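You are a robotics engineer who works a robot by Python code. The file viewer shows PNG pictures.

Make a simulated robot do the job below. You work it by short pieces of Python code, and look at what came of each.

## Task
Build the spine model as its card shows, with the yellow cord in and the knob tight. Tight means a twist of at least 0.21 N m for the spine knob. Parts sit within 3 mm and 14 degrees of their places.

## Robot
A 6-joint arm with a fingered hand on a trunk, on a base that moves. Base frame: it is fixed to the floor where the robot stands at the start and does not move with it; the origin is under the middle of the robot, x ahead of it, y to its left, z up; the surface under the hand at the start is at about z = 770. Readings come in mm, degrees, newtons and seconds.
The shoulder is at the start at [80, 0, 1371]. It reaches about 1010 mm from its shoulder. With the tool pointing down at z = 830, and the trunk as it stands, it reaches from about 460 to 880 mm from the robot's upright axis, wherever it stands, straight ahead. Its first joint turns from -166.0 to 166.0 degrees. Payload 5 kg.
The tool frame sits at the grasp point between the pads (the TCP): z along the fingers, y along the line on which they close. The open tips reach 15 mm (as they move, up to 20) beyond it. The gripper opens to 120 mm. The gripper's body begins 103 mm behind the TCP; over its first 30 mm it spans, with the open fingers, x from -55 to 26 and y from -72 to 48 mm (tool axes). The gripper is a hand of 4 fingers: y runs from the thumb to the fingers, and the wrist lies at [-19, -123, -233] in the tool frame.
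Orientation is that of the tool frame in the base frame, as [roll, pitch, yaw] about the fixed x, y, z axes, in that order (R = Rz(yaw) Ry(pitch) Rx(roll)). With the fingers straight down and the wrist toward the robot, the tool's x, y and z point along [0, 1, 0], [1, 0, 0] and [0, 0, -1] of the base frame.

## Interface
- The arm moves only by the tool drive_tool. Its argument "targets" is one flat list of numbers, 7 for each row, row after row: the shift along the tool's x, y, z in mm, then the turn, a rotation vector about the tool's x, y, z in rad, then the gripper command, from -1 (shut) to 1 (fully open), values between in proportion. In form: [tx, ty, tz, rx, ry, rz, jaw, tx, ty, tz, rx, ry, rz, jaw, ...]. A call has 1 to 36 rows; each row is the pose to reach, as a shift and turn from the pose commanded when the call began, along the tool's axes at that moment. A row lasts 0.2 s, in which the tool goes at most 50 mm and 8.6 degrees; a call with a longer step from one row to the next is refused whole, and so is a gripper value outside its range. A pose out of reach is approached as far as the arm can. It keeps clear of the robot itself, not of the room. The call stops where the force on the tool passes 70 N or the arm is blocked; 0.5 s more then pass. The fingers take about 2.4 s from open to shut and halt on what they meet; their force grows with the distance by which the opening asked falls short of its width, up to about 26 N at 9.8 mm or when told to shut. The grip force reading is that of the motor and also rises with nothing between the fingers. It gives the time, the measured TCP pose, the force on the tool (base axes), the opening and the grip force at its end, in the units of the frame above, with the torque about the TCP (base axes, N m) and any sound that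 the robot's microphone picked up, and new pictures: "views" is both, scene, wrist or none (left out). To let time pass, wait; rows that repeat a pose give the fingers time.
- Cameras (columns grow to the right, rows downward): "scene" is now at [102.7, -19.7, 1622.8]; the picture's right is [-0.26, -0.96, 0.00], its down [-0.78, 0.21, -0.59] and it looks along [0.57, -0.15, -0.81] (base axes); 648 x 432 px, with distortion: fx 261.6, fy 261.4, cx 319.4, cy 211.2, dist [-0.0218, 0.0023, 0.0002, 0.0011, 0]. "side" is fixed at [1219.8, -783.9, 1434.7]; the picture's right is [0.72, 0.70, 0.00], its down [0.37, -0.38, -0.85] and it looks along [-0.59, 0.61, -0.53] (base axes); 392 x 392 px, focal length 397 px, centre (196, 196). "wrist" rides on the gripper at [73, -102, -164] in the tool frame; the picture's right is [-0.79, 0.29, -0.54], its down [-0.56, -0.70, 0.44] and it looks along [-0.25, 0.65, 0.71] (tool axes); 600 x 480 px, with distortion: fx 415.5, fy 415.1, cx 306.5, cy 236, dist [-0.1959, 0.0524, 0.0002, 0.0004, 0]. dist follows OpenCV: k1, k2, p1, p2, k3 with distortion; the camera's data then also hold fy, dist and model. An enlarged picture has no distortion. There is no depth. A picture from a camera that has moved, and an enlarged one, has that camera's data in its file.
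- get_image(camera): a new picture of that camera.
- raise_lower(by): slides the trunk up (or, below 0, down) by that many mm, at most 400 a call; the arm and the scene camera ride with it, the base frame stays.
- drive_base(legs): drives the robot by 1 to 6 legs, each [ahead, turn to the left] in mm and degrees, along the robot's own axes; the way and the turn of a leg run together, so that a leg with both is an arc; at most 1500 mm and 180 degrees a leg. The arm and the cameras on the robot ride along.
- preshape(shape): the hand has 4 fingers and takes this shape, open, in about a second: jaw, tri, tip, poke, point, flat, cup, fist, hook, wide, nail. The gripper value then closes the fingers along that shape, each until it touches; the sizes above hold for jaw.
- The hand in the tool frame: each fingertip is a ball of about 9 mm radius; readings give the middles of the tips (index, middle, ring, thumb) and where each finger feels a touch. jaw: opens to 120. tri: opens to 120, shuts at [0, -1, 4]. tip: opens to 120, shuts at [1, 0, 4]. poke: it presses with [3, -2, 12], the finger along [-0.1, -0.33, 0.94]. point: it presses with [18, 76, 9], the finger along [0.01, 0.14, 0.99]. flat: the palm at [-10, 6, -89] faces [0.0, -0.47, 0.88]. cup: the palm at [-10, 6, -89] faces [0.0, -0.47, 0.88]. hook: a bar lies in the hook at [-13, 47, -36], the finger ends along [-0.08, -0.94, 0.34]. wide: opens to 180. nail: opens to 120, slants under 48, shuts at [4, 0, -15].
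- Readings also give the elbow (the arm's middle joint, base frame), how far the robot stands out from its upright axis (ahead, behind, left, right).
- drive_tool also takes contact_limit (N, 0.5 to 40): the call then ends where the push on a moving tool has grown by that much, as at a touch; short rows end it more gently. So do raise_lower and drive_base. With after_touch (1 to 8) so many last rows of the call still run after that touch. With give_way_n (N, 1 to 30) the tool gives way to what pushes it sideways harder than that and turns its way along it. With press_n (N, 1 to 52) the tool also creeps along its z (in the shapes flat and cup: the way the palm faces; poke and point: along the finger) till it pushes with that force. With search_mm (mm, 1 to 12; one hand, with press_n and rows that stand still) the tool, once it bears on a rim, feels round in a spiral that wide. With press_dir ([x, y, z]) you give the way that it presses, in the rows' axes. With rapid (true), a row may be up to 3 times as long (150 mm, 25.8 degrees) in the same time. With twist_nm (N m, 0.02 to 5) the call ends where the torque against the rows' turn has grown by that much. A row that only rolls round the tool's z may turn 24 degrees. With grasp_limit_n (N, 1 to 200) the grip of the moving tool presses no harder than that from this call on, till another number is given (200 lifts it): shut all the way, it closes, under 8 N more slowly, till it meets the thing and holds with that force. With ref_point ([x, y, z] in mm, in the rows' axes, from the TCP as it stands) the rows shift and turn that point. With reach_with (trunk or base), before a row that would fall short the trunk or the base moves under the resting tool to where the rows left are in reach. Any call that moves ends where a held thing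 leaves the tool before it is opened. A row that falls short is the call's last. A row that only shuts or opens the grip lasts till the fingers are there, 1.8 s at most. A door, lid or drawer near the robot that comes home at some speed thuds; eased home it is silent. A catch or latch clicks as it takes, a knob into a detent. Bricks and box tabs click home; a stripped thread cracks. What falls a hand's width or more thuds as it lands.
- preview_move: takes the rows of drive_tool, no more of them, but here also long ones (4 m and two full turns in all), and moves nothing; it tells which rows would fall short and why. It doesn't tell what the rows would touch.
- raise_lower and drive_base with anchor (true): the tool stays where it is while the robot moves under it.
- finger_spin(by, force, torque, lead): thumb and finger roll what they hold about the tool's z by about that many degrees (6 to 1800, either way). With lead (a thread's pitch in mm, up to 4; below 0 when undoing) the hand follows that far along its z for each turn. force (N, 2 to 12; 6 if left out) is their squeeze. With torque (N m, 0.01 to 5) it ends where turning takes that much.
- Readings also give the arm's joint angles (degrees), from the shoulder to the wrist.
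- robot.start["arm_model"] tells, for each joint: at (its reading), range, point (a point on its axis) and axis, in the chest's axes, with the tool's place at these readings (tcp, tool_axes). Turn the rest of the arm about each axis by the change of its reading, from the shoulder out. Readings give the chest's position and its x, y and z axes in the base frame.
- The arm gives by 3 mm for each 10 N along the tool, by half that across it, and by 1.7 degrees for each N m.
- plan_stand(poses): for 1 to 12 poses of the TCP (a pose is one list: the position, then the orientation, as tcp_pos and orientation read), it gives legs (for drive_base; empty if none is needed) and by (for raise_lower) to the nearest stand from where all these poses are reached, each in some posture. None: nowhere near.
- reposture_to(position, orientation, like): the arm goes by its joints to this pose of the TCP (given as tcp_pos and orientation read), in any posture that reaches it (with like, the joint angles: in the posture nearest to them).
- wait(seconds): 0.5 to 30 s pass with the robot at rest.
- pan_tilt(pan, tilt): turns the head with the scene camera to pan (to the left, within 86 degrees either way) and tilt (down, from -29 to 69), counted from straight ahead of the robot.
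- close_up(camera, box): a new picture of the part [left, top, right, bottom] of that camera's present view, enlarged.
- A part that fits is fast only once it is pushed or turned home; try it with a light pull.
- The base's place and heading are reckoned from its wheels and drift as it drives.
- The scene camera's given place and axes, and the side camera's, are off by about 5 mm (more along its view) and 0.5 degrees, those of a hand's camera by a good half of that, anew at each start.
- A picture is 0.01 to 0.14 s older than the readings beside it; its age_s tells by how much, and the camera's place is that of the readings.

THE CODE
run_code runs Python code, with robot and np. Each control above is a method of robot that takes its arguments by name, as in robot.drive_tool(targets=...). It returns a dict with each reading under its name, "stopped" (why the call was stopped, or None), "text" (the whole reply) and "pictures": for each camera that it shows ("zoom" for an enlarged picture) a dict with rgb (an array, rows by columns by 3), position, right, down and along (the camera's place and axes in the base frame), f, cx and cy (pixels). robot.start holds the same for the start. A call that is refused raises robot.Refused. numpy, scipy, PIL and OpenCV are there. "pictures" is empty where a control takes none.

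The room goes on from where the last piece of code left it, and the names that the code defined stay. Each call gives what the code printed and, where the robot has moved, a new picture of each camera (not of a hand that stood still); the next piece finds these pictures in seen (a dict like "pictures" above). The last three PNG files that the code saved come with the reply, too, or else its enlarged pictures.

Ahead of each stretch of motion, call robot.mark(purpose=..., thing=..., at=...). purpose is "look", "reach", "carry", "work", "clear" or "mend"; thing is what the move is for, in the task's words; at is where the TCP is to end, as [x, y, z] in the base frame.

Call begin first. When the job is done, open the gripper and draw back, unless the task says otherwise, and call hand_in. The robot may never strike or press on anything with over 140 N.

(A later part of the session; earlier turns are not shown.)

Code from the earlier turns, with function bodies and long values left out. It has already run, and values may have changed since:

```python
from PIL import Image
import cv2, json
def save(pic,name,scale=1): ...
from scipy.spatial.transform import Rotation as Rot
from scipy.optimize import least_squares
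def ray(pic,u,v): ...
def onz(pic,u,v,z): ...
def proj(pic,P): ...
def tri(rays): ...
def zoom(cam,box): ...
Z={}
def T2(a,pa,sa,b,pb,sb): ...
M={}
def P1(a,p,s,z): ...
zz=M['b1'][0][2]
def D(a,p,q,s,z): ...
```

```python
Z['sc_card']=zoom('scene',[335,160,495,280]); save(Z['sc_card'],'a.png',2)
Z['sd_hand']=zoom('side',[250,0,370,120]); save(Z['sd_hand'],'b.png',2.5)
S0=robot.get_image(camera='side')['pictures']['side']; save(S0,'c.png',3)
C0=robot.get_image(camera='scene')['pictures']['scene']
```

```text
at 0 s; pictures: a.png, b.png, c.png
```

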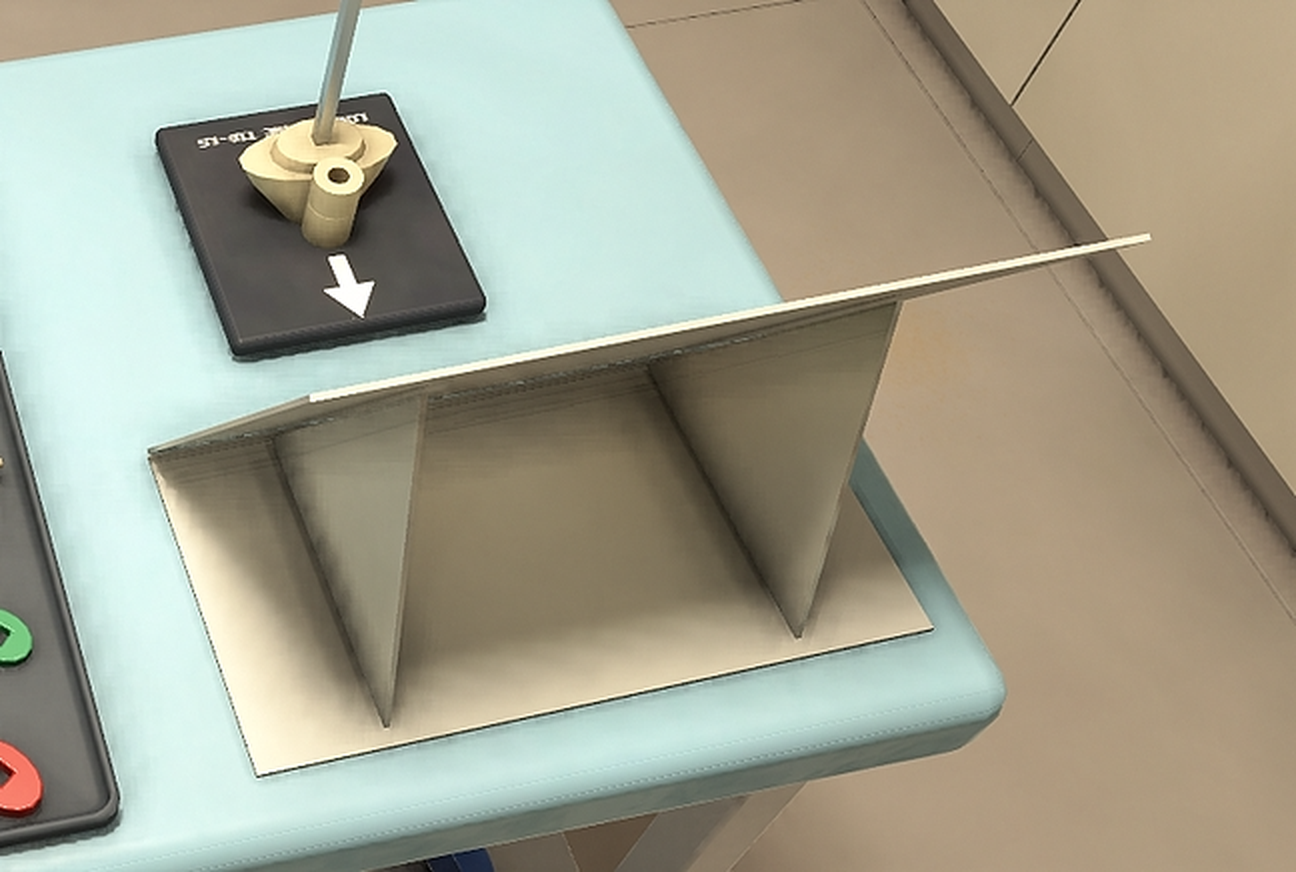

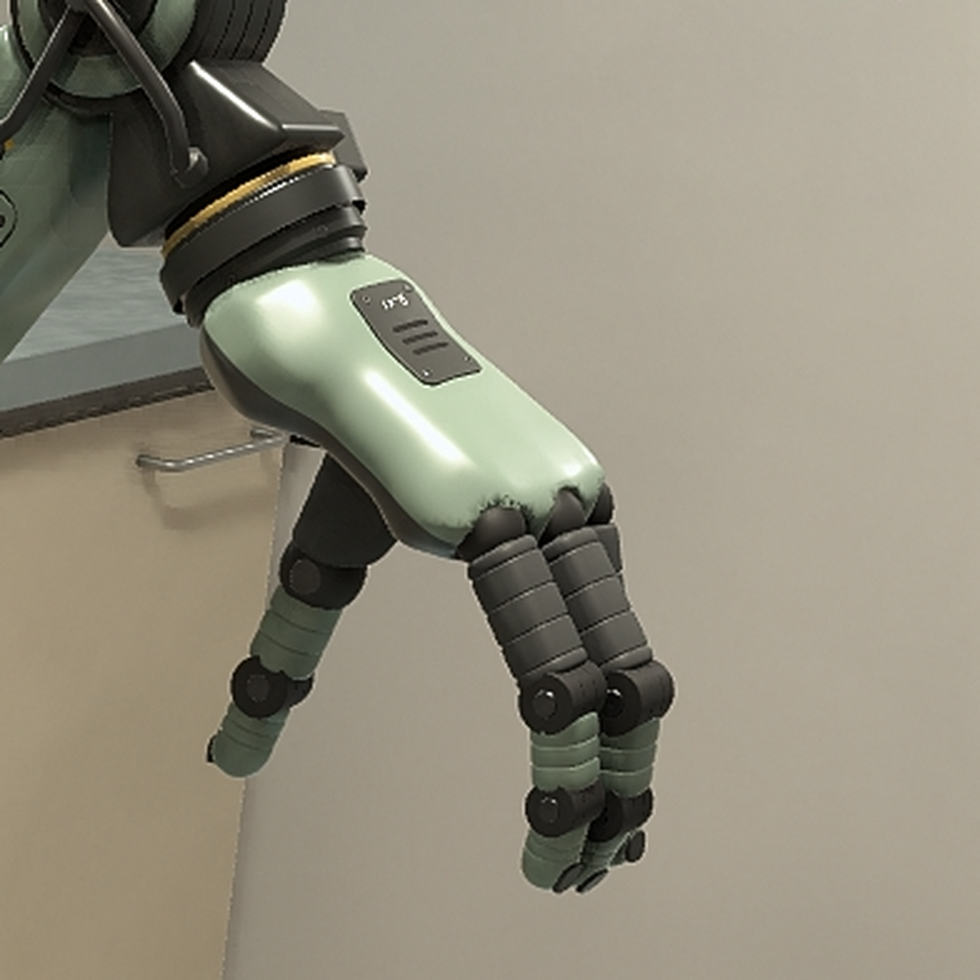

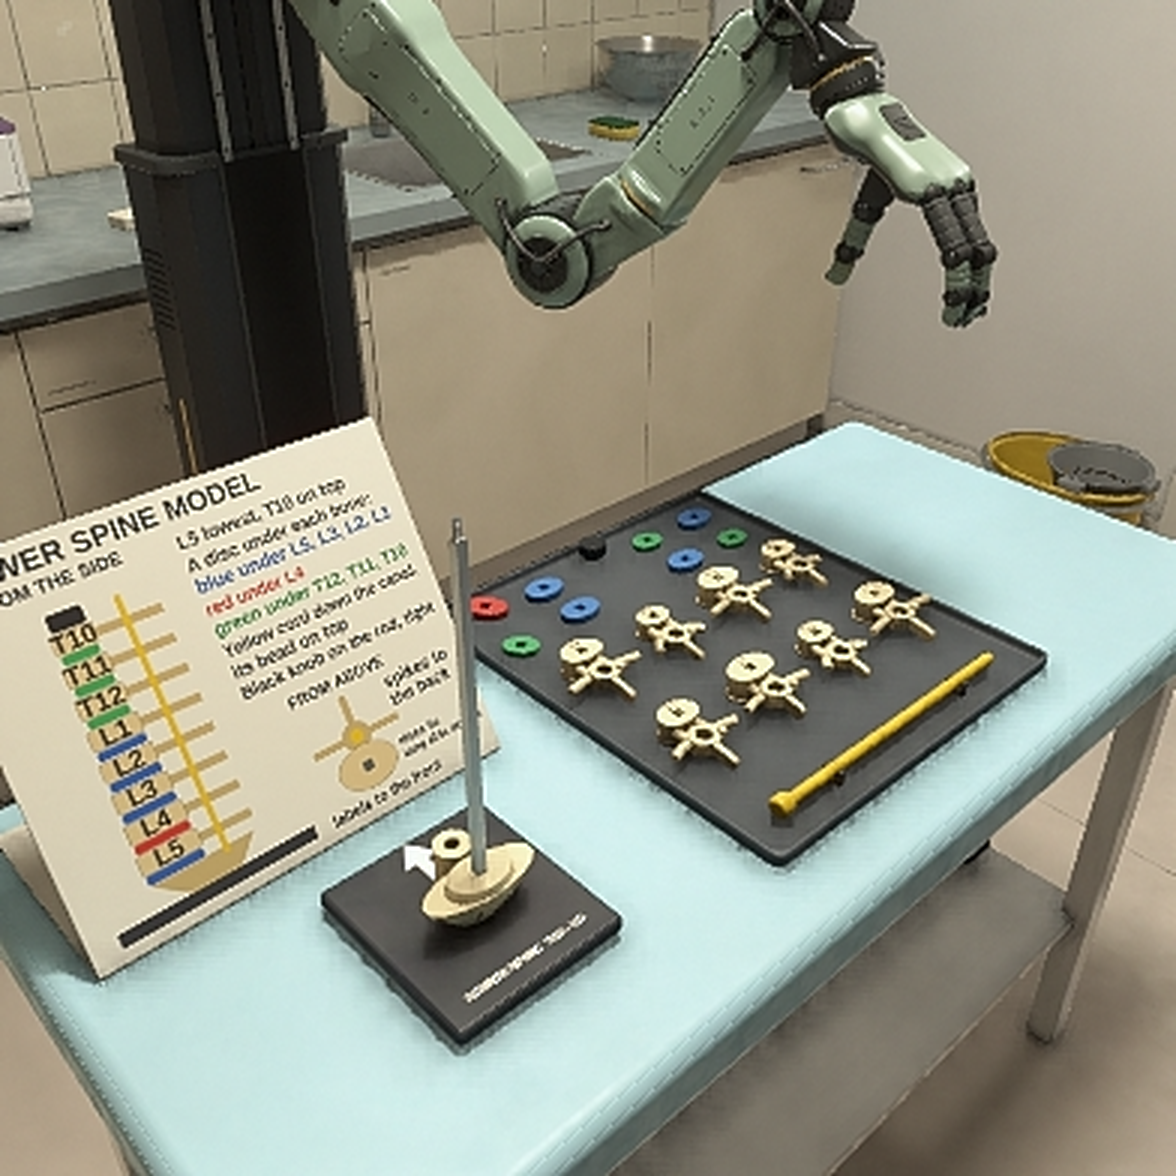

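```python
Z['S0']=S0; Z['C0']=C0
ct=T2('sc_card',(311,398),2,'S0',(370,416),3); print('card top left',ct)
cb=T2('sc_card',(149,453),2,'S0',(499,745),3); print('card bottom left',cb)
print('card top right',P1('sc_card',(1150,237),2,ct[0][2]))
print('card base',P1('sc_card',(257,776),2,cb[0][2]),P1('sc_card',(933,629),2,cb[0][2]),P1('S0',(100,976),3,cb[0][2]))
for p in [(121,322),(147,195),(408,157),(464,258)]: print('table',P1('C0',p,1,780))
for p in [(226,189),(316,177),(341,273)]: print('tray',P1('C0',p,1,788))
print('plate',[P1('sd_base',p,2,795.6) for p in [(50,362),(432,148),(765,420),(381,700)]])
print('cord bead',T2('C0',(309.5,182),1,'S0',(782,803),3),'end',T2('C0',(238,193),1,'S0',(990,657),3))
def R_of(o): return Rot.from_euler('xyz',o,degrees=True).as_matrix()
R0=R_of(robot.start['orientation']);p0=np.array(robot.start['tcp_pos'])
tips=np.array(robot.start['fingertips'])@R0.T+p0
print(tips, proj(Z['sd_hand'],tips)*2.5, proj(C0,tips))
# floor features
for n,p in dict(counter1=(430,60),counter2=(600,330),counter3=(648,400),shelfL=(250,140),shelfR=(380,128),basket=(230,165),wash=(100,190),legR=(398,305),legL=(205,340)).items(): print(n,P1('C0',p,1,0))
```

```text
card top left (array([ 463.71, -259.5 , 1039.5 ]), [1.160422005074504, 1.1604220050746425])
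card bottom left (array([ 612.11, -266.83,  783.35]), [0.3717597303937784, 0.37175973039387444])
card top right [ 449.54 -615.22 1039.5 ]
card base [ 423.57 -256.78  783.35] [ 408.35 -611.85  783.35] [ 599.33 -621.13  783.35]
table [446.92 521.45 780.  ]
table [966.51 498.57 780.  ]
table [ 887.71 -665.94  780.  ]
table [ 360.63 -620.87  780.  ]
tray [903.3  170.35 788.  ]
tray [ 869.46 -213.79  788.  ]
tray [ 420.02 -181.82  788.  ]
plate [array([ 657.46, -479.19,  795.6 ]), array([ 669.28, -335.86,  795.6 ]), array([ 828.13, -345.7 ,  795.6 ]), array([ 820.92, -488.42,  795.6 ])]
cord bead (array([ 838.69, -176.03,  800.36]), [1.4432127333158544, 1.4432127333160591]) end (array([857.93, 121.51, 798.89]), [0.38417110779523034, 0.38417110779535885])
[[ 757.71  194.78 1086.48]
 [ 758.67  173.28 1085.88]
 [ 759.94  151.18 1090.78]
 [ 621.1   187.82 1089.42]] [[635.12 843.67]
 [604.4  862.1 ]
 [575.68 864.87]
 [267.62 749.84]] [[191.78 160.67]
 [199.27 159.26]
 [206.27 156.38]
 [193.16 193.63]]
counter1 [ 3276.72 -2427.74     0.  ]
counter2 [  -25.18 -1690.05     0.  ]
counter3 [ -363.31 -1642.03     0.  ]
shelfL [2231.37   90.15    0.  ]
shelfR [ 2074.01 -1186.72     0.  ]
basket [1935.16  299.07    0.  ]
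wash [1929.75 1369.45    0.  ]
legR [ 430.76 -606.17    0.  ]
legL [537.33 536.77   0.  ]
at 0 s; pictures: none, as the robot has not moved
```

```python
AM=robot.start['arm_model']
JI=[0,1,3,4,5,6]
q0=np.array(AM['at']);PT=np.array(AM['point']);AX=np.array(AM['axis']);RNG=np.array(AM['range'])
TA=np.array(AM['tool_axes']).T;TP=np.array(AM['tcp'])
def fk(q):
    R=np.eye(3);t=np.zeros(3);pts={}
    for i in JI:
        pts[i]=R@PT[i]+t
        Ri=Rot.from_rotvec(AX[i]/np.linalg.norm(AX[i])*np.radians(q[i]-q0[i])).as_matrix()
        t=R@(PT[i]-Ri@PT[i])+t;R=R@Ri
    return R@TP+t,R@TA,pts
def ik(p,R,chest,qi=None,head=0):
    Rh=Rot.from_euler('z',head,degrees=True).as_matrix()
    pl=Rh.T@(np.array(p)-chest);Rl=Rh.T@R
    qi=q0.copy() if qi is None else np.array(qi,float)
    def f(x):
        q=qi.copy();q[JI]=x;pp,RR,_=fk(q)
        return np.r_[pp-pl,200*Rot.from_matrix(RR@Rl.T).as_rotvec()]
    s=least_squares(f,np.clip(qi[JI],RNG[JI,0]+.01,RNG[JI,1]-.01),bounds=(RNG[JI,0],RNG[JI,1]),xtol=1e-5,ftol=1e-5,max_nfev=60)
    q=qi.copy();q[JI]=s.x;pts=fk(q)[2]
    return q,np.linalg.norm(s.fun),{k:Rh@v+chest for k,v in pts.items()}
def Rtool(az,lean):
    # az: azimuth of tool y (deg), lean: hand body leans toward tool -x
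    y=np.array([np.cos(np.radians(az)),np.sin(np.radians(az)),0]);z=np.array([0,0,-1.]);x=np.cross(y,z)
    c,s=np.cos(np.radians(lean)),np.sin(np.radians(lean))
    return np.c_[c*x-s*z,y,c*z+s*x]
print(Rtool(-90,30))
cardP=np.array([(1-v)*((1-u)*np.array([464,-259,1040])+u*np.array([450,-615,1040]))+v*((1-u)*np.array([612,-267,783])+u*np.array([599,-621,783])) for u in np.linspace(0,1,25) for v in np.linspace(0,1,20)])
def segd(a,b,P):
    d=b-a;t=np.clip((P-a)@d/(d@d),0,1);return np.linalg.norm(P-a-t[:,None]*d,axis=1).min()
def clear(pts): return min(segd(pts[1],pts[3],cardP),segd(pts[3],pts[5],cardP))
rod=np.array([755,-412,0.])
for chest in [(0,0,1371),(80,0,1371),(80,0,1250),(120,0,1300),(120,50,1300),(120,50,1250),(150,50,1300)]:
    chest=np.array(chest,float);print('chest',chest)
    for n,p,R in [('rodlow',rod+[0,0,845],Rtool(-94,30)),('rodtop',rod+[0,0,1140],Rtool(-94,30)),('L3',[731,128,795],Rtool(86,30)),('L1',[713,-150,795],Rtool(86,30)),('L2',[589,-141,795],Rtool(86,30)),('b2',[469,-73,790],Rtool(-94,30)),('b4',[481,150,790],Rtool(-94,30))]:
        q,e,pts=ik(p,R,chest);print('  ',n,q[JI].round(0),round(e,1),'elbow',pts[3].round(0),'card',round(clear(pts)))
```

```text
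[[ 0.87  0.    0.5 ]
 [ 0.   -1.    0.  ]
 [ 0.5   0.   -0.87]]
chest [   0.    0. 1371.]
   rodlow [ 27.  37.  54. -30. -54.  87.] 0.0 elbow [ 327. -126. 1070.] card 58
   rodtop [ 27.  50.  81. -23. -90.  68.] 0.0 elbow [ 380. -152. 1138.] card 161
   L3 [  0.  58.  12.  38. -80. -84.] 69.2 elbow [ 446.   -1. 1189.] card 286
   L1 [  21.   60.   12.   28.  -88. -100.] 87.3 elbow [ 427. -130. 1198.] card 154
   L2 [  23.   56.   12.   26. -100. -102.] 23.4 elbow [ 409. -142. 1174.] card 110
   b2 [-13. -15. 114. -44. -84. 116.] 0.0 elbow [ 11. -15. 968.] card 345
   b4 [ -46.    2.   97.  -47. -108.  138.] 0.0 elbow [117.  38. 966.] card 457
chest [  80.    0. 1371.]
   rodlow [ 31.  25.  75. -24. -60.  78.] 0.0 elbow [ 337. -105. 1018.] card 62
   rodtop [ 31.  42.  98. -21. -98.  62.] 0.0 elbow [ 419. -154. 1095.] card 123
   L3 [  0.  56.  12.  39. -88. -84.] 26.2 elbow [ 518.   -2. 1174.] card 294
   L1 [  23.   57.   12.   27.  -96. -101.] 46.9 elbow [ 495. -141. 1184.] card 171
   L2 [  26.   43.   32.   27. -115.  -99.] 8.3 elbow [ 436. -136. 1102.] card 102
   b2 [-18. -27. 122. -45. -85. 122.] 0.0 elbow [ 19. -45. 990.] card 345
   b4 [ -55.   -5.  105.  -46. -115.  145.] 0.5 elbow [161.   1. 962.] card 400
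chest [  80.    0. 1250.]
   rodlow [ 31.  29.  89. -22. -77.  70.] 0.0 elbow [ 357. -117.  912.] card 52
   rodtop [  31.   55.   97.  -22. -109.   58.] 0.0 elbow [ 466. -182. 1049.] card 76
   L3 [   0.   56.   28.   41. -107.  -72.] 0.0 elbow [ 521.   -2. 1058.] card 261
   L1 [  23.   65.   12.   28. -110.  -96.] 17.8 elbow [ 516. -149. 1115.] card 141
   L2 [  26.   64.    2.   26. -115. -101.] 49.5 elbow [ 506. -167. 1109.] card 117
   b2 [ -18.  -23.  141.  -46. -101.  106.] 0.0 elbow [ 40. -38. 861.] card 345
   b4 [ -54.   -9.  126.  -53. -115.  129.] 42.5 elbow [146. -20. 842.] card 399
chest [ 120.    0. 1300.]
   rodlow [ 33.  22.  92. -20. -72.  70.] 0.0 elbow [ 357. -102.  936.] card 59
   rodtop [  33.   47.  106.  -21. -109.   57.] 0.0 elbow [ 470. -176. 1048.] card 83
   L3 [   0.   46.   41.   41. -109.  -70.] 0.0 elbow [ 518.   -2. 1043.] card 260
   L1 [  24.   61.   12.   27. -108.  -99.] 8.1 elbow [ 541. -151. 1134.] card 162
   L2 [  28.   59.    2.   24. -113. -105.] 54.9 elbow [ 528. -172. 1126.] card 133
   b2 [-22. -32. 136. -46. -95. 118.] 0.0 elbow [ 31. -69. 934.] card 345
   b4 [ -59.  -13.  122.  -48. -115.  141.] 38.9 elbow [171. -48. 895.] card 363
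chest [ 120.   50. 1300.]
   rodlow [ 37.  26.  85. -18. -68.  67.] 0.0 elbow [368. -79. 950.] card 70
   rodtop [  37.   49.  100.  -17. -104.   56.] 0.0 elbow [ 464. -152. 1062.] card 107
   L3 [   5.   46.   40.   40. -111.  -74.] 0.0 elbow [ 520.   24. 1047.] card 287
   L1 [  28.   61.   12.   25. -108. -103.] 20.3 elbow [ 533. -124. 1139.] card 177
   L2 [  32.   61.    2.   21. -113. -108.] 41.0 elbow [ 517. -148. 1135.] card 142
   b2 [ -4. -34. 137. -41. -82. 106.] 0.0 elbow [  6.  38. 940.] card 345
   b4 [ -54.  -17.  126.  -49. -115.  137.] 24.8 elbow [152. -17. 900.] card 397
chest [ 120.   50. 1250.]
   rodlow [ 37.  28.  90. -17. -75.  65.] 0.0 elbow [379. -87. 909.] card 65
   rodtop [  37.   55.   98.  -17. -108.   55.] 0.0 elbow [ 481. -166. 1046.] card 93
   L3 [   5.   49.   42.   42. -115.  -70.] 14.7 elbow [ 530.   23. 1011.] card 286
   L1 [  28.   65.   12.   25. -114. -101.] 9.0 elbow [ 541. -128. 1111.] card 167
   L2 [  32.   64.    2.   22. -115. -105.] 60.0 elbow [ 525. -150. 1104.] card 135
   b2 [ -4. -32. 145. -41. -89. 100.] 0.0 elbow [ 17.  38. 884.] card 345
   b4 [ -54.  -18.  134.  -51. -115.  130.] 40.8 elbow [147. -22. 851.] card 398
chest [ 150.   50. 1300.]
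   rodlow [ 39.  22.  91. -16. -70.  64.] 0.0 elbow [378. -72. 939.] card 73
   rodtop [  39.   47.  105.  -16. -107.   54.] 0.0 elbow [ 480. -156. 1051.] card 103
   L3 [   5.   40.   52.   42. -115.  -70.] 6.4 elbow [ 519.   25. 1012.] card 287
   L1 [  29.   60.   12.   24. -111. -104.] 5.4 elbow [ 557. -129. 1132.] card 183
   L2 [  33.   59.    2.   20. -115. -110.] 55.1 elbow [ 538. -154. 1125.] card 148
   b2 [ -5. -39. 139. -42. -80. 109.] 0.0 elbow [  4.  32. 959.] card 345
   b4 [ -59.  -21.  129.  -47. -115.  141.] 34.8 elbow [171. -46. 907.] card 367
at 0 s; pictures: none, as the robot has not moved
```

```python
Z['sc_under']=zoom('scene',[170,240,470,360]); save(Z['sc_under'],'a.png',2)
Z['sd_under']=zoom('side',[230,220,392,392]); save(Z['sd_under'],'b.png',2)
import time
t=time.time()
LEAN=23
poses=[('rodlow',rod+[0,0,840],Rtool(-94,LEAN)),('rodtop',rod+[0,0,1140],Rtool(-94,LEAN)),('L3',[731,128,790],Rtool(86,LEAN)),('L1',[713,-150,790],Rtool(86,LEAN)),('L2',[589,-141,790],Rtool(86,LEAN)),('L2up',[589,-141,830],Rtool(86,LEAN)),('T12',[606,136,790],Rtool(86,LEAN)),('b2',[469,-73,785],Rtool(-94,LEAN)),('b4',[481,150,785],Rtool(-94,LEAN))]
for chest in [(60,0,1371),(90,0,1371),(120,0,1371),(120,0,1420),(150,0,1420),(120,-40,1420),(150,0,1460)]:
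    chest=np.array(chest,float);print('chest',chest)
    for n,p,R in poses:
        q,e,pts=ik(p,R,chest);print('  ',n,q[JI].round(0),round(e,1),'elbow',pts[3].round(0),'card',round(clear(pts)))
print(time.time()-t)
```

```text
chest [  60.    0. 1371.]
   rodlow [ 29.  31.  66. -28. -64.  78.] 0.0 elbow [ 355. -118. 1044.] card 71
   rodtop [  29.   48.   89.  -25. -100.   60.] 0.0 elbow [ 427. -157. 1125.] card 138
   L3 [  0.  56.  12.  38. -84. -87.] 21.1 elbow [ 499.   -1. 1176.] card 292
   L1 [  23.   58.   12.   28.  -92. -105.] 41.4 elbow [ 476. -140. 1185.] card 161
   L2 [  26.   38.   44.   29. -115. -100.] 2.8 elbow [ 393. -125. 1076.] card 87
   L2up [  26.   46.   33.   29. -115. -100.] 27.0 elbow [ 427. -141. 1116.] card 101
   T12 [  -1.   28.   63.   41. -106.  -71.] 0.0 elbow [ 366.    2. 1030.] card 263
   b2 [-14. -20. 120. -42. -90. 112.] 0.0 elbow [ 37. -26. 976.] card 334
   b4 [ -49.   -2.  103.  -43. -115.  137.] 2.6 elbow [157.  20. 963.] card 415
chest [  90.    0. 1371.]
   rodlow [ 30.  27.  73. -26. -66.  75.] 0.0 elbow [ 360. -110. 1026.] card 73
   rodtop [  30.   45.   96.  -24. -103.   58.] 0.0 elbow [ 442. -158. 1110.] card 125
   L3 [  0.  55.  12.  38. -87. -87.] 5.3 elbow [ 526.   -1. 1169.] card 295
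   L1 [  24.   57.   12.   28.  -95. -106.] 26.7 elbow [ 501. -145. 1179.] card 168
   L2 [  27.   37.   43.   29. -115. -100.] 21.8 elbow [ 416. -128. 1070.] card 90
   L2up [  27.   48.   26.   28. -115. -103.] 44.7 elbow [ 461. -150. 1126.] card 112
   T12 [  -1.   23.   71.   41. -108.  -69.] 0.0 elbow [ 364.    2. 1011.] card 263
   b2 [-16. -25. 122. -42. -91. 115.] 0.0 elbow [ 40. -37. 985.] card 334
   b4 [ -53.   -6.  107.  -42. -115.  140.] 11.0 elbow [169.  -2. 962.] card 392
chest [ 120.    0. 1371.]
   rodlow [ 32.  23.  79. -25. -67.  72.] 0.0 elbow [ 366. -103. 1012.] card 76
   rodtop [  32.   42.  101.  -24. -105.   56.] 0.0 elbow [ 457. -159. 1096.] card 115
   L3 [  0.  43.  37.  39. -97. -80.] 0.0 elbow [ 504.   -1. 1098.] card 267
   L1 [  25.   56.   12.   27.  -98. -106.] 12.1 elbow [ 525. -149. 1173.] card 175
   L2 [  29.   37.   40.   28. -115. -102.] 40.1 elbow [ 442. -133. 1070.] card 96
   L2up [  29.   50.   18.   27. -115. -106.] 60.5 elbow [ 495. -161. 1138.] card 127
   T12 [  -1.   18.   78.   42. -110.  -67.] 0.0 elbow [364.   2. 996.] card 263
   b2 [-19. -29. 125. -43. -91. 118.] 0.0 elbow [ 45. -53. 996.] card 334
   b4 [ -56.  -10.  110.  -40. -115.  144.] 19.6 elbow [184. -25. 963.] card 366
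chest [ 120.    0. 1420.]
   rodlow [ 32.  23.  72. -27. -60.  76.] 0.0 elbow [ 364. -102. 1060.] card 82
   rodtop [  32.   38.  100.  -23. -100.   58.] 0.0 elbow [ 437. -147. 1121.] card 141
   L3 [  0.  51.  12.  39. -83. -90.] 5.4 elbow [ 539.   -1. 1192.] card 308
   L1 [  25.   52.   12.   27.  -92. -108.] 27.1 elbow [ 515. -144. 1203.] card 186
   L2 [  29.   29.   53.   27. -115. -103.] 3.3 elbow [ 402. -112. 1082.] card 97
   L2up [  29.   34.   45.   28. -115. -101.] 33.8 elbow [ 428. -126. 1105.] card 105
   T12 [  -1.   19.   69.   40. -104.  -73.] 0.0 elbow [ 368.    2. 1047.] card 262
   b2 [-19. -28. 116. -43. -85. 123.] 0.0 elbow [  49.  -51. 1044.] card 333
   b4 [ -57.   -7.  100.  -38. -115.  149.] 0.0 elbow [ 196.   -7. 1011.] card 368
chest [ 150.    0. 1420.]
   rodlow [ 34.  19.  78. -25. -61.  73.] 0.0 elbow [ 370.  -93. 1047.] card 85
   rodtop [  34.   35.  106.  -22. -102.   56.] 0.0 elbow [ 451. -146. 1108.] card 132
   L3 [  0.  39.  36.  38. -94. -83.] 0.0 elbow [ 514.   -1. 1126.] card 277
   L1 [  26.   51.   12.   26.  -94. -109.] 13.3 elbow [ 538. -148. 1196.] card 193
   L2 [  30.   26.   56.   27. -115. -103.] 19.7 elbow [ 411. -107. 1069.] card 99
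   L2up [  30.   33.   43.   27. -115. -103.] 51.4 elbow [ 451. -129. 1101.] card 111
   T12 [  -1.   14.   76.   40. -105.  -72.] 0.0 elbow [ 366.    2. 1034.] card 262
   b2 [-22. -32. 118. -43. -86. 127.] 0.0 elbow [  58.  -71. 1056.] card 331
   b4 [ -61.  -10.  103.  -37. -115.  153.] 8.0 elbow [ 215.  -28. 1012.] card 340
chest [ 120.  -40. 1420.]
   rodlow [ 28.  20.  76. -28. -63.  79.] 0.0 elbow [ 353. -121. 1050.] card 70
   rodtop [  28.   35.  105.  -26. -103.   59.] 0.0 elbow [ 436. -166. 1111.] card 120
   L3 [ -3.  51.  12.  40. -81. -88.] 6.0 elbow [ 539.  -19. 1192.] card 293
   L1 [  21.   52.   12.   29.  -92. -106.] 19.2 elbow [ 520. -165. 1199.] card 179
   L2 [  25.   25.   59.   30. -115.  -98.] 4.8 elbow [ 389. -129. 1068.] card 83
   L2up [  25.   25.   63.   32. -115.  -94.] 35.8 elbow [ 387. -128. 1067.] card 85
   T12 [  -5.   19.   69.   41. -101.  -70.] 0.0 elbow [ 369.  -25. 1048.] card 242
   b2 [-30. -26. 115. -42. -94. 131.] 0.0 elbow [  75. -112. 1037.] card 324
   b4 [ -60.   -3.   95.  -37. -115.  152.] 5.9 elbow [ 210.  -22. 1012.] card 347
chest [ 150.    0. 1460.]
   rodlow [ 34.  19.  70. -27. -55.  77.] 0.0 elbow [ 372.  -94. 1088.] card 91
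   rodtop [ 34.  31. 104. -22. -97.  58.] 0.0 elbow [ 433. -135. 1132.] card 157
   L3 [  0.  47.  12.  39. -80. -93.] 4.8 elbow [ 554.   -1. 1210.] card 320
   L1 [  26.   49.   12.   26.  -89. -111.] 27.0 elbow [ 529. -144. 1221.] card 202
   L2 [  31.   26.   52.   25. -112. -107.] 0.0 elbow [ 411. -107. 1109.] card 106
   L2up [  30.   26.   56.   27. -115. -103.] 19.7 elbow [ 411. -107. 1109.] card 111
   T12 [  -1.   15.   68.   39. -100.  -77.] 0.0 elbow [ 374.    2. 1077.] card 262
   b2 [-22. -31. 111. -43. -82. 132.] 0.0 elbow [  66.  -68. 1091.] card 331
   b4 [ -62.   -8.   94.  -35. -112.  158.] 0.0 elbow [ 221.  -16. 1052.] card 344
3.2720773220062256
at 0 s; pictures: a.png, b.png
```

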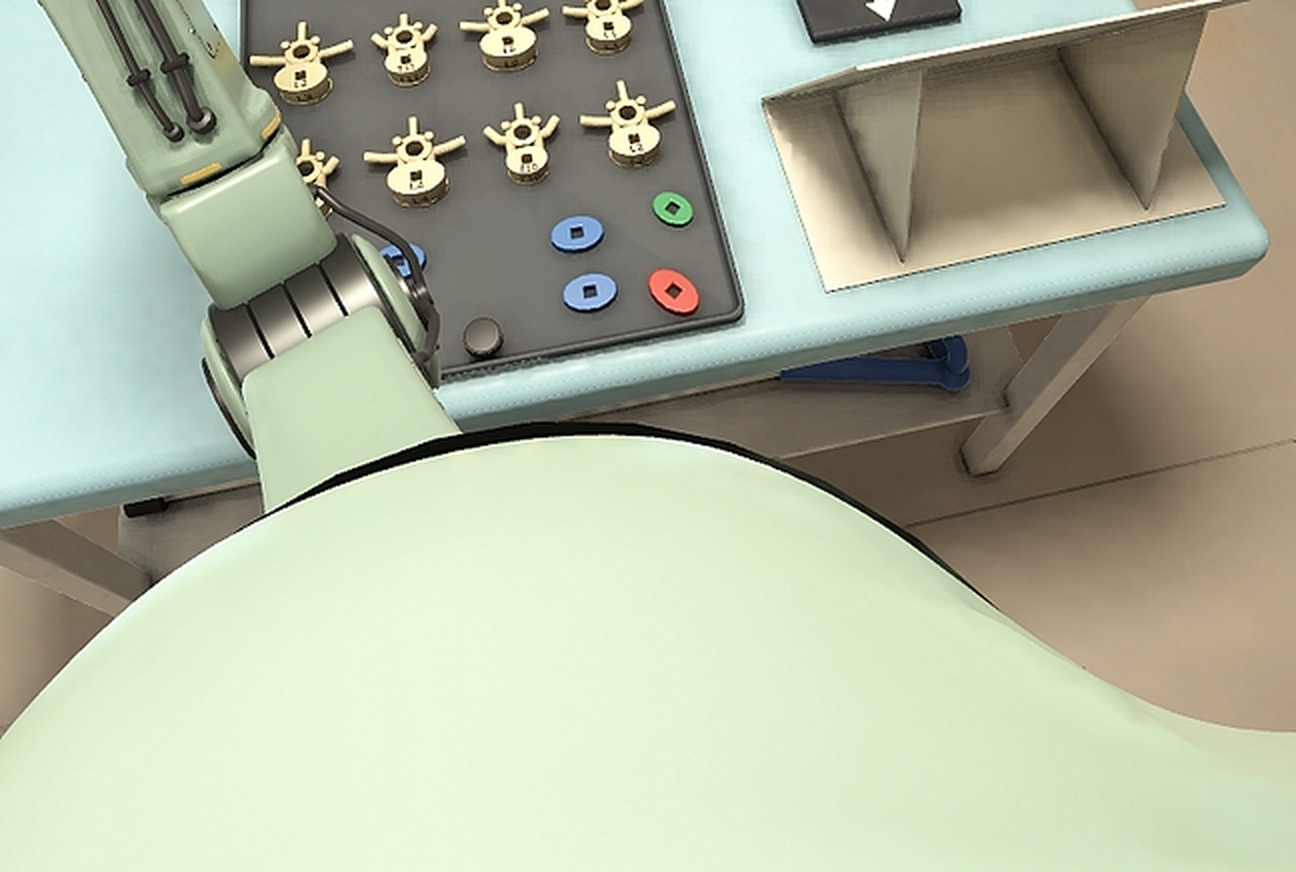

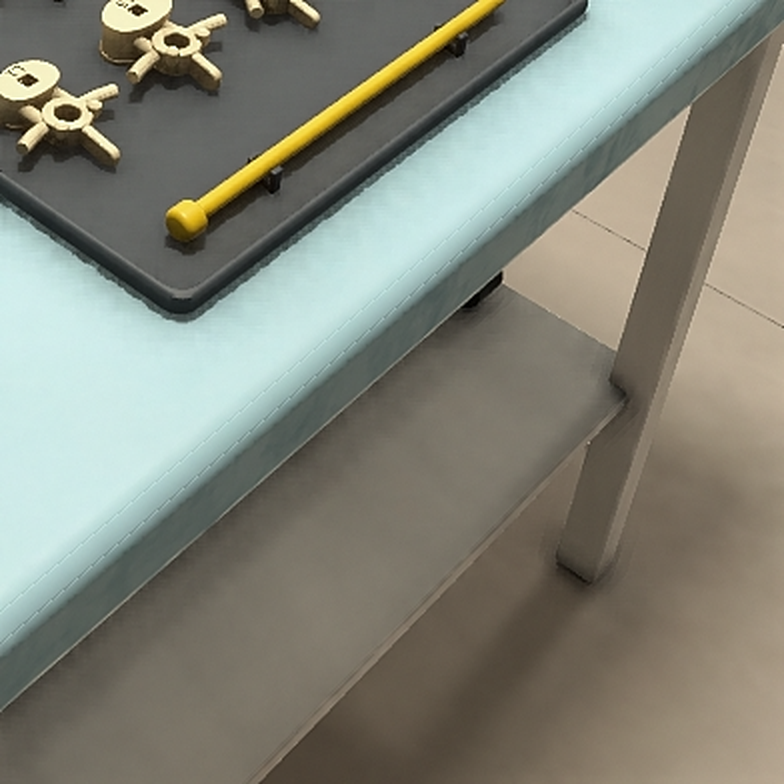

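```python
PARTS={k:M[k][0].copy() for k in ['L1','L2','L4','L5','T10','T11','b1','b2','red','g1']}
PARTS.update(b3=np.array([534.8,71,793.2]),b4=np.array([481,149.8,793.2]),g2=np.array([481,70.5,791]),g3=np.array([539,145.5,791]),T12=np.array([606,135.9,806.3]),L3=np.array([730.7,128.1,808.6]))
BONES=['L5','L4','L3','L2','L1','T12','T11','T10']
for chest,off in [((90,0,1400),-15),((110,0,1400),-15),((110,0,1400),-20),((100,0,1371),-20),((70,0,1371),-25)]:
    chest=np.array(chest,float);print('chest',chest,off)
    ps=[('rodlow',rod+[0,0,840],Rtool(-94+off,LEAN)),('rodtop',rod+[0,0,1140],Rtool(-94+off,LEAN))]
    for b in BONES:
        for dz in (0,45): ps.append((b+str(dz),np.r_[PARTS[b][:2],787+dz],Rtool(86+off,LEAN)))
    for n,p,R in ps:
        q,e,pts=ik(p,R,chest)
        if n.startswith('rod') or e>0.1 or q[5]<-110 or q[3]<25: print('  ',n,q[JI].round(0),round(e,1),'elbow',pts[3].round(0),'card',round(clear(pts)))
```

```text
chest [  90.    0. 1400.] -15
   rodlow [ 26.  31.  62. -37. -69.  96.] 0.0 elbow [ 387. -108. 1070.] card 103
   rodtop [  26.   45.   90.  -35. -104.   72.] 0.0 elbow [ 450. -140. 1137.] card 154
   L50 [ 19.  52.  12.  37. -86. -92.] 7.4 elbow [ 497. -112. 1182.] card 187
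   L445 [  12.   18.   81.   43. -110.  -64.] 0.0 elbow [ 330.  -35. 1025.] card 189
   L20 [  31.   29.   57.   34. -112.  -89.] 0.0 elbow [ 366. -119. 1061.] card 63
   L245 [  31.   28.   64.   37. -115.  -84.] 16.9 elbow [ 361. -117. 1058.] card 66
   L10 [ 26.  54.  12.  34. -87. -97.] 23.2 elbow [ 484. -156. 1189.] card 152
   L145 [ 26.  57.  12.  34. -93. -95.] 9.8 elbow [ 493. -161. 1208.] card 172
   T110 [ 11.  47.  21.  40. -87. -83.] 0.0 elbow [ 490.  -60. 1153.] card 221
   T1045 [  22.   21.   75.   40. -115.  -74.] 3.3 elbow [ 341.  -70. 1035.] card 125
chest [ 110.    0. 1400.] -15
   rodlow [ 27.  28.  67. -36. -70.  94.] 0.0 elbow [ 389. -103. 1058.] card 104
   rodtop [  27.   43.   94.  -35. -105.   70.] 0.0 elbow [ 460. -140. 1126.] card 147
   L50 [ 19.  46.  23.  37. -92. -89.] 0.0 elbow [ 493. -107. 1148.] card 175
   L445 [  13.   15.   85.   43. -112.  -64.] 0.0 elbow [ 331.  -32. 1017.] card 189
   L20 [  32.   25.   62.   34. -114.  -89.] 0.0 elbow [ 367. -112. 1049.] card 63
   L245 [  33.   24.   69.   37. -115.  -84.] 27.3 elbow [ 360. -108. 1044.] card 66
   L10 [ 27.  53.  12.  33. -89. -98.] 14.0 elbow [ 499. -159. 1185.] card 156
   L145 [ 27.  56.  12.  34. -95. -96.] 0.3 elbow [ 509. -164. 1204.] card 176
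   T100 [  23.   19.   72.   38. -111.  -79.] 0.0 elbow [ 345.  -67. 1028.] card 121
   T1045 [  23.   18.   80.   41. -115.  -73.] 11.1 elbow [ 339.  -64. 1025.] card 125
chest [ 110.    0. 1400.] -20
   rodlow [ 26.  29.  64. -38. -73. 100.] 0.0 elbow [ 399. -104. 1064.] card 112
   rodtop [  26.   44.   92.  -38. -107.   75.] 0.0 elbow [ 467. -137. 1132.] card 153
   L20 [  34.   24.   64.   36. -113.  -85.] 0.0 elbow [ 357. -111. 1044.] card 54
   L245 [  34.   22.   73.   39. -115.  -80.] 19.1 elbow [ 349. -106. 1039.] card 59
   L10 [ 28.  53.  12.  35. -88. -95.] 9.0 elbow [ 496. -164. 1183.] card 149
   T1045 [  24.   17.   82.   42. -115.  -69.] 1.9 elbow [ 333.  -65. 1022.] card 119
chest [ 100.    0. 1371.] -20
   rodlow [ 26.  31.  66. -37. -76.  98.] 0.0 elbow [ 398. -106. 1042.] card 107
   rodtop [  26.   47.   90.  -39. -108.   74.] 0.0 elbow [ 473. -142. 1123.] card 144
   L445 [  14.   15.   90.   45. -112.  -57.] 0.0 elbow [321. -34. 989.] card 182
   L20 [  33.   25.   67.   37. -115.  -82.] 3.6 elbow [ 352. -112. 1018.] card 49
   L245 [  33.   23.   76.   41. -115.  -76.] 32.4 elbow [ 341. -106. 1011.] card 52
   L10 [ 28.  55.  12.  35. -91. -93.] 4.6 elbow [ 494. -165. 1168.] card 141
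   T100 [  24.   19.   77.   41. -113.  -72.] 0.0 elbow [332. -67. 997.] card 110
   T1045 [  24.   18.   85.   43. -115.  -66.] 14.3 elbow [326. -65. 995.] card 114
chest [  70.    0. 1371.] -25
   rodlow [ 24.  38.  54. -40. -77. 107.] 0.0 elbow [ 408. -114. 1074.] card 113
   rodtop [  24.   52.   80.  -41. -107.   81.] 0.0 elbow [ 464. -139. 1149.] card 162
   L20 [  32.   28.   63.   39. -111.  -78.] 0.0 elbow [ 338. -119. 1028.] card 39
   L245 [  33.   27.   71.   41. -115.  -73.] 9.4 elbow [ 334. -118. 1025.] card 45
   L10 [ 27.  55.  12.  37. -86. -89.] 13.0 elbow [ 467. -164. 1171.] card 127
   L145 [ 27.  58.  12.  38. -92. -87.] 0.4 elbow [ 476. -169. 1190.] card 148
   T1045 [  24.   21.   81.   43. -114.  -63.] 0.0 elbow [ 319.  -74. 1006.] card 108
at 0 s; pictures: none, as the robot has not moved
```

```python
SZ={'scene':(648,432),'side':(392,392),'wrist':(600,480)}
def full(cam): return robot.get_image(camera=cam)['pictures'][cam]
def zoom_at(cam,P,fp=None,k=6):
    fp=fp or full(cam)
    d=np.array(P)-fp['position']
    if d@fp['along']<0.5*np.linalg.norm(d): return None
    u,v=proj(fp,P)[0];W,H=SZ[cam];w,h=W/k,H/k
    if not(0<u<W and 0<v<H): return None
    l=np.clip(u-w/2,0,W-w);t=np.clip(v-h/2,0,H-h)
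    return zoom(cam,[l,t,l+w,t+h])
def rect(pic,c,half=35,res=8):
    # orthophoto at height c[2]; up = +x, left = +y
    n=int(2*half*res);g=(np.arange(n)-(n-1)/2)/res
    X,Y=np.meshgrid(-g,-g,indexing='ij')
    P=np.c_[c[0]+X.ravel(),c[1]+Y.ravel(),np.full(n*n,c[2])]
    uv=proj(pic,P).astype(np.float32).reshape(n,n,2)
    return cv2.remap(pic['rgb'],uv[...,0],uv[...,1],cv2.INTER_CUBIC)
def r2w(c,col,row,half=35,res=8):
    n=int(2*half*res);return np.array([c[0]-(row-(n-1)/2)/res,c[1]-(col-(n-1)/2)/res,c[2]])
def sheet(ims,name,cols=4,labels=None):
    h=max(i.shape[0] for i in ims);w=max(i.shape[1] for i in ims);rows=-(-len(ims)//cols)
    S=np.zeros((rows*h,cols*w,3),np.uint8)
    for k,i in enumerate(ims):
        i=i.copy()
        if labels: cv2.putText(i,str(labels[k]),(4,18),0,.6,(255,0,255),2)
        S[k//cols*h:k//cols*h+i.shape[0],k%cols*w:k%cols*w+i.shape[1]]=i
    Image.fromarray(S).save(name)
V0={}
for cam in SZ:
    fp=full(cam)
    for n,P in PARTS.items():
        z=zoom_at(cam,P,fp,6 if cam!='wrist' else 4)
        if z is not None: V0[cam,n]=z
for cam,f in zip(SZ,'abc'):
    ks=[n for c,n in V0 if c==cam]
    sheet([rect(V0[cam,n],PARTS[n],30,5) for n in ks],f+'.png',4,ks)
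```

```text
at 0 s; pictures: a.png, b.png, c.png
```

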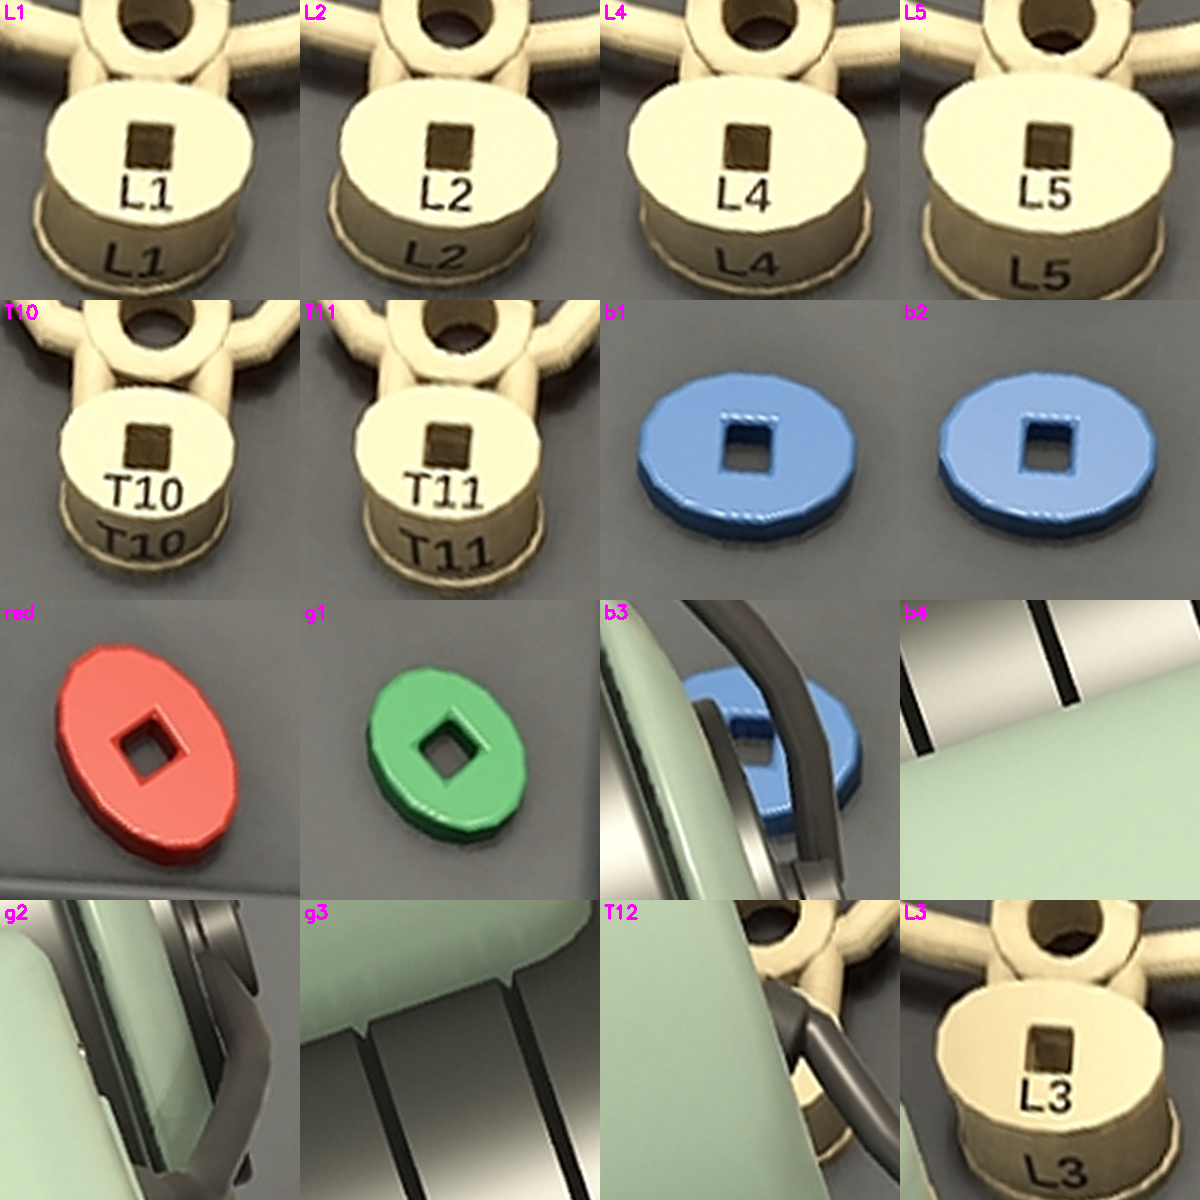

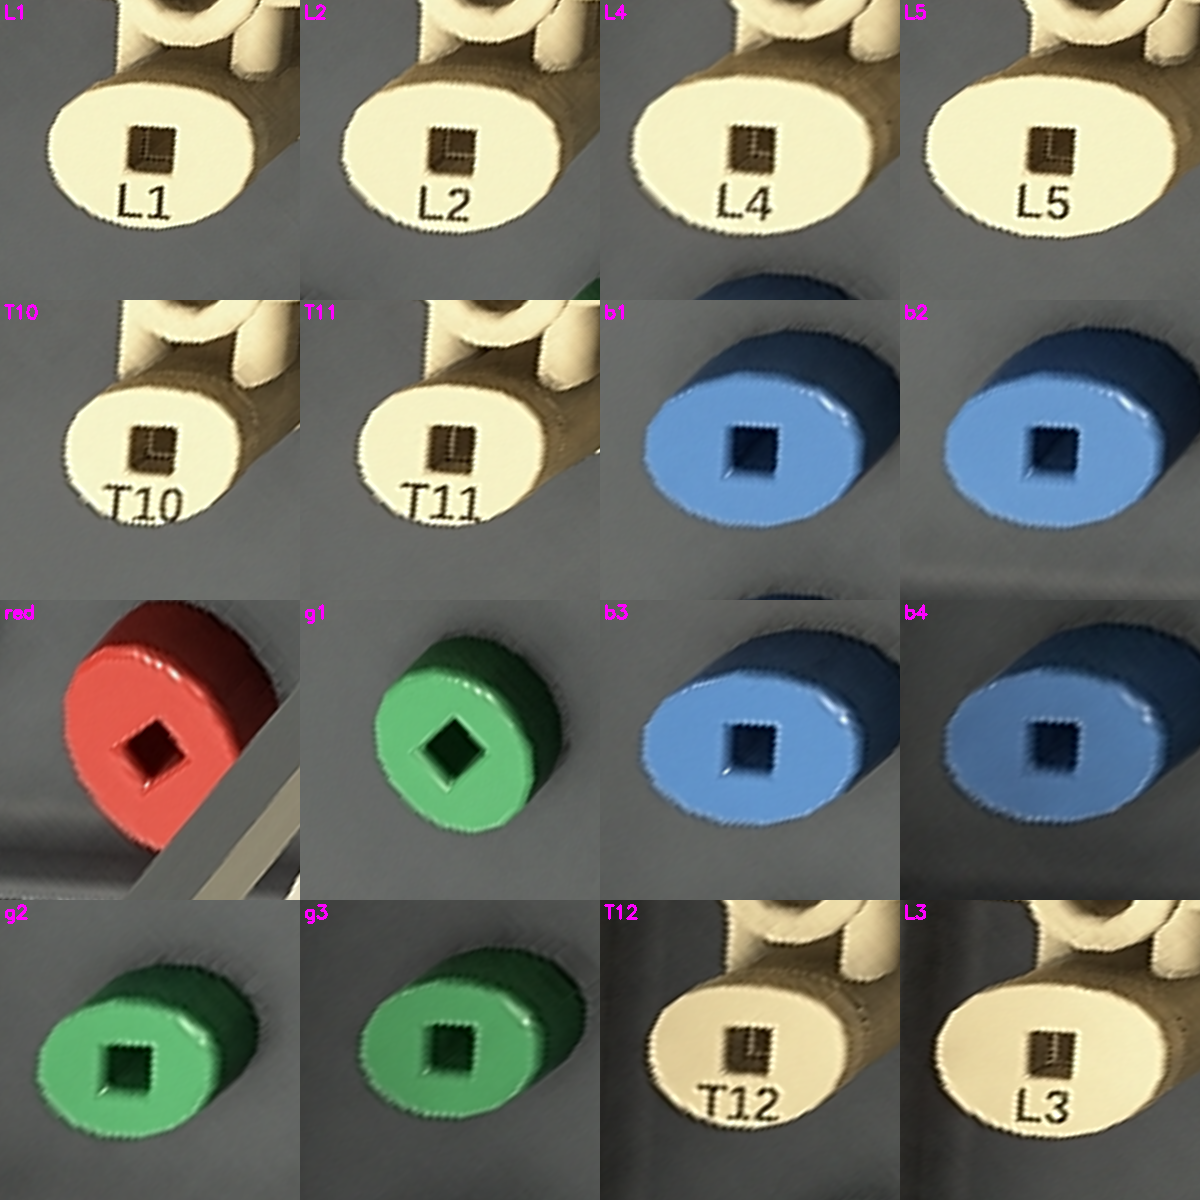

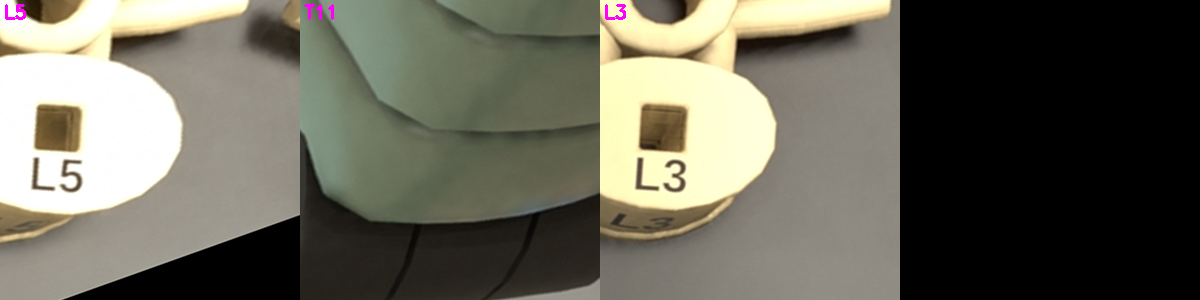

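```python
print('leg foot',P1('sc_under',(980,476),2,0),'far leg',P1('sd_under',(590,582),2,0))
for z in (150,200,250): print(z,P1('sc_under',(1003,412),2,z),P1('sc_under',(760,457),2,z),P1('sd_under',(625,400),2,z))
for bx in (90,110):
  for off in (0,-8):
    print('bx',bx,'off',off)
    for b in BONES[:5]:
        out=[]
        for h in range(1250,1560,40):
            q,e,pts=ik(np.r_[PARTS[b][:2]+[3,10],788],Rtool(86+off,23),np.array([bx,0,h],float))
            if e<0.1: out.append(f"{h}:j4={q[3]:.0f},j6={q[5]:.0f},c={clear(pts):.0f}")
        print(' ',b,' '.join(out))
```

```text
leg foot [ 405.19 -589.23    0.  ] far leg [927.74 450.69   0.  ]
150 [ 444.59 -601.47  150.  ] [ 474.01 -272.54  150.  ] [890.54 530.93 150.  ]
200 [ 432.98 -581.72  200.  ] [ 461.41 -263.95  200.  ] [903.35 479.75 200.  ]
250 [ 421.38 -561.97  250.  ] [ 448.8  -255.37  250.  ] [916.17 428.58 250.  ]
bx 90 off 0
  L5 1290:j4=34,j6=-111,c=174
  L4 1370:j4=70,j6=-114,c=212 1410:j4=62,j6=-108,c=214 1450:j4=52,j6=-101,c=216 1490:j4=38,j6=-93,c=223
  L3 1250:j4=50,j6=-110,c=263 1290:j4=41,j6=-104,c=263 1330:j4=28,j6=-96,c=274
  L2 1410:j4=47,j6=-113,c=100 1450:j4=31,j6=-103,c=114
  L1 1250:j4=26,j6=-114,c=128
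bx 90 off -8
  L5 1290:j4=43,j6=-111,c=161 1330:j4=31,j6=-103,c=169
  L4 1370:j4=74,j6=-111,c=202 1410:j4=67,j6=-105,c=203 1450:j4=58,j6=-99,c=205 1490:j4=45,j6=-92,c=209 1530:j4=23,j6=-81,c=222
  L3 1250:j4=57,j6=-108,c=258 1290:j4=51,j6=-103,c=257 1330:j4=41,j6=-97,c=258 1370:j4=25,j6=-88,c=274
  L2 1410:j4=51,j6=-111,c=84 1450:j4=38,j6=-103,c=94
  L1 1290:j4=21,j6=-106,c=127
bx 110 off 0
  L5 1330:j4=34,j6=-108,c=179
  L4 1410:j4=68,j6=-110,c=214 1450:j4=58,j6=-104,c=216 1490:j4=46,j6=-96,c=221 1530:j4=25,j6=-85,c=236
  L3 1250:j4=58,j6=-113,c=264 1290:j4=51,j6=-108,c=262 1330:j4=42,j6=-102,c=265 1370:j4=26,j6=-93,c=282
  L2 1450:j4=41,j6=-107,c=109
  L1 1290:j4=29,j6=-113,c=134
bx 110 off -8
  L5 1290:j4=52,j6=-114,c=160 1330:j4=43,j6=-108,c=166 1370:j4=29,j6=-100,c=179
  L4 1370:j4=79,j6=-112,c=202 1410:j4=72,j6=-107,c=204 1450:j4=63,j6=-101,c=206 1490:j4=52,j6=-94,c=208 1530:j4=36,j6=-86,c=216
  L3 1250:j4=64,j6=-110,c=259 1290:j4=58,j6=-106,c=258 1330:j4=51,j6=-100,c=257 1370:j4=40,j6=-94,c=262 1410:j4=17,j6=-82,c=292
  L2 1410:j4=57,j6=-114,c=85 1450:j4=46,j6=-106,c=93 1490:j4=27,j6=-95,c=112
  L1 1290:j4=38,j6=-114,c=117 1330:j4=21,j6=-103,c=140
at 0 s; pictures: none, as the robot has not moved
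```

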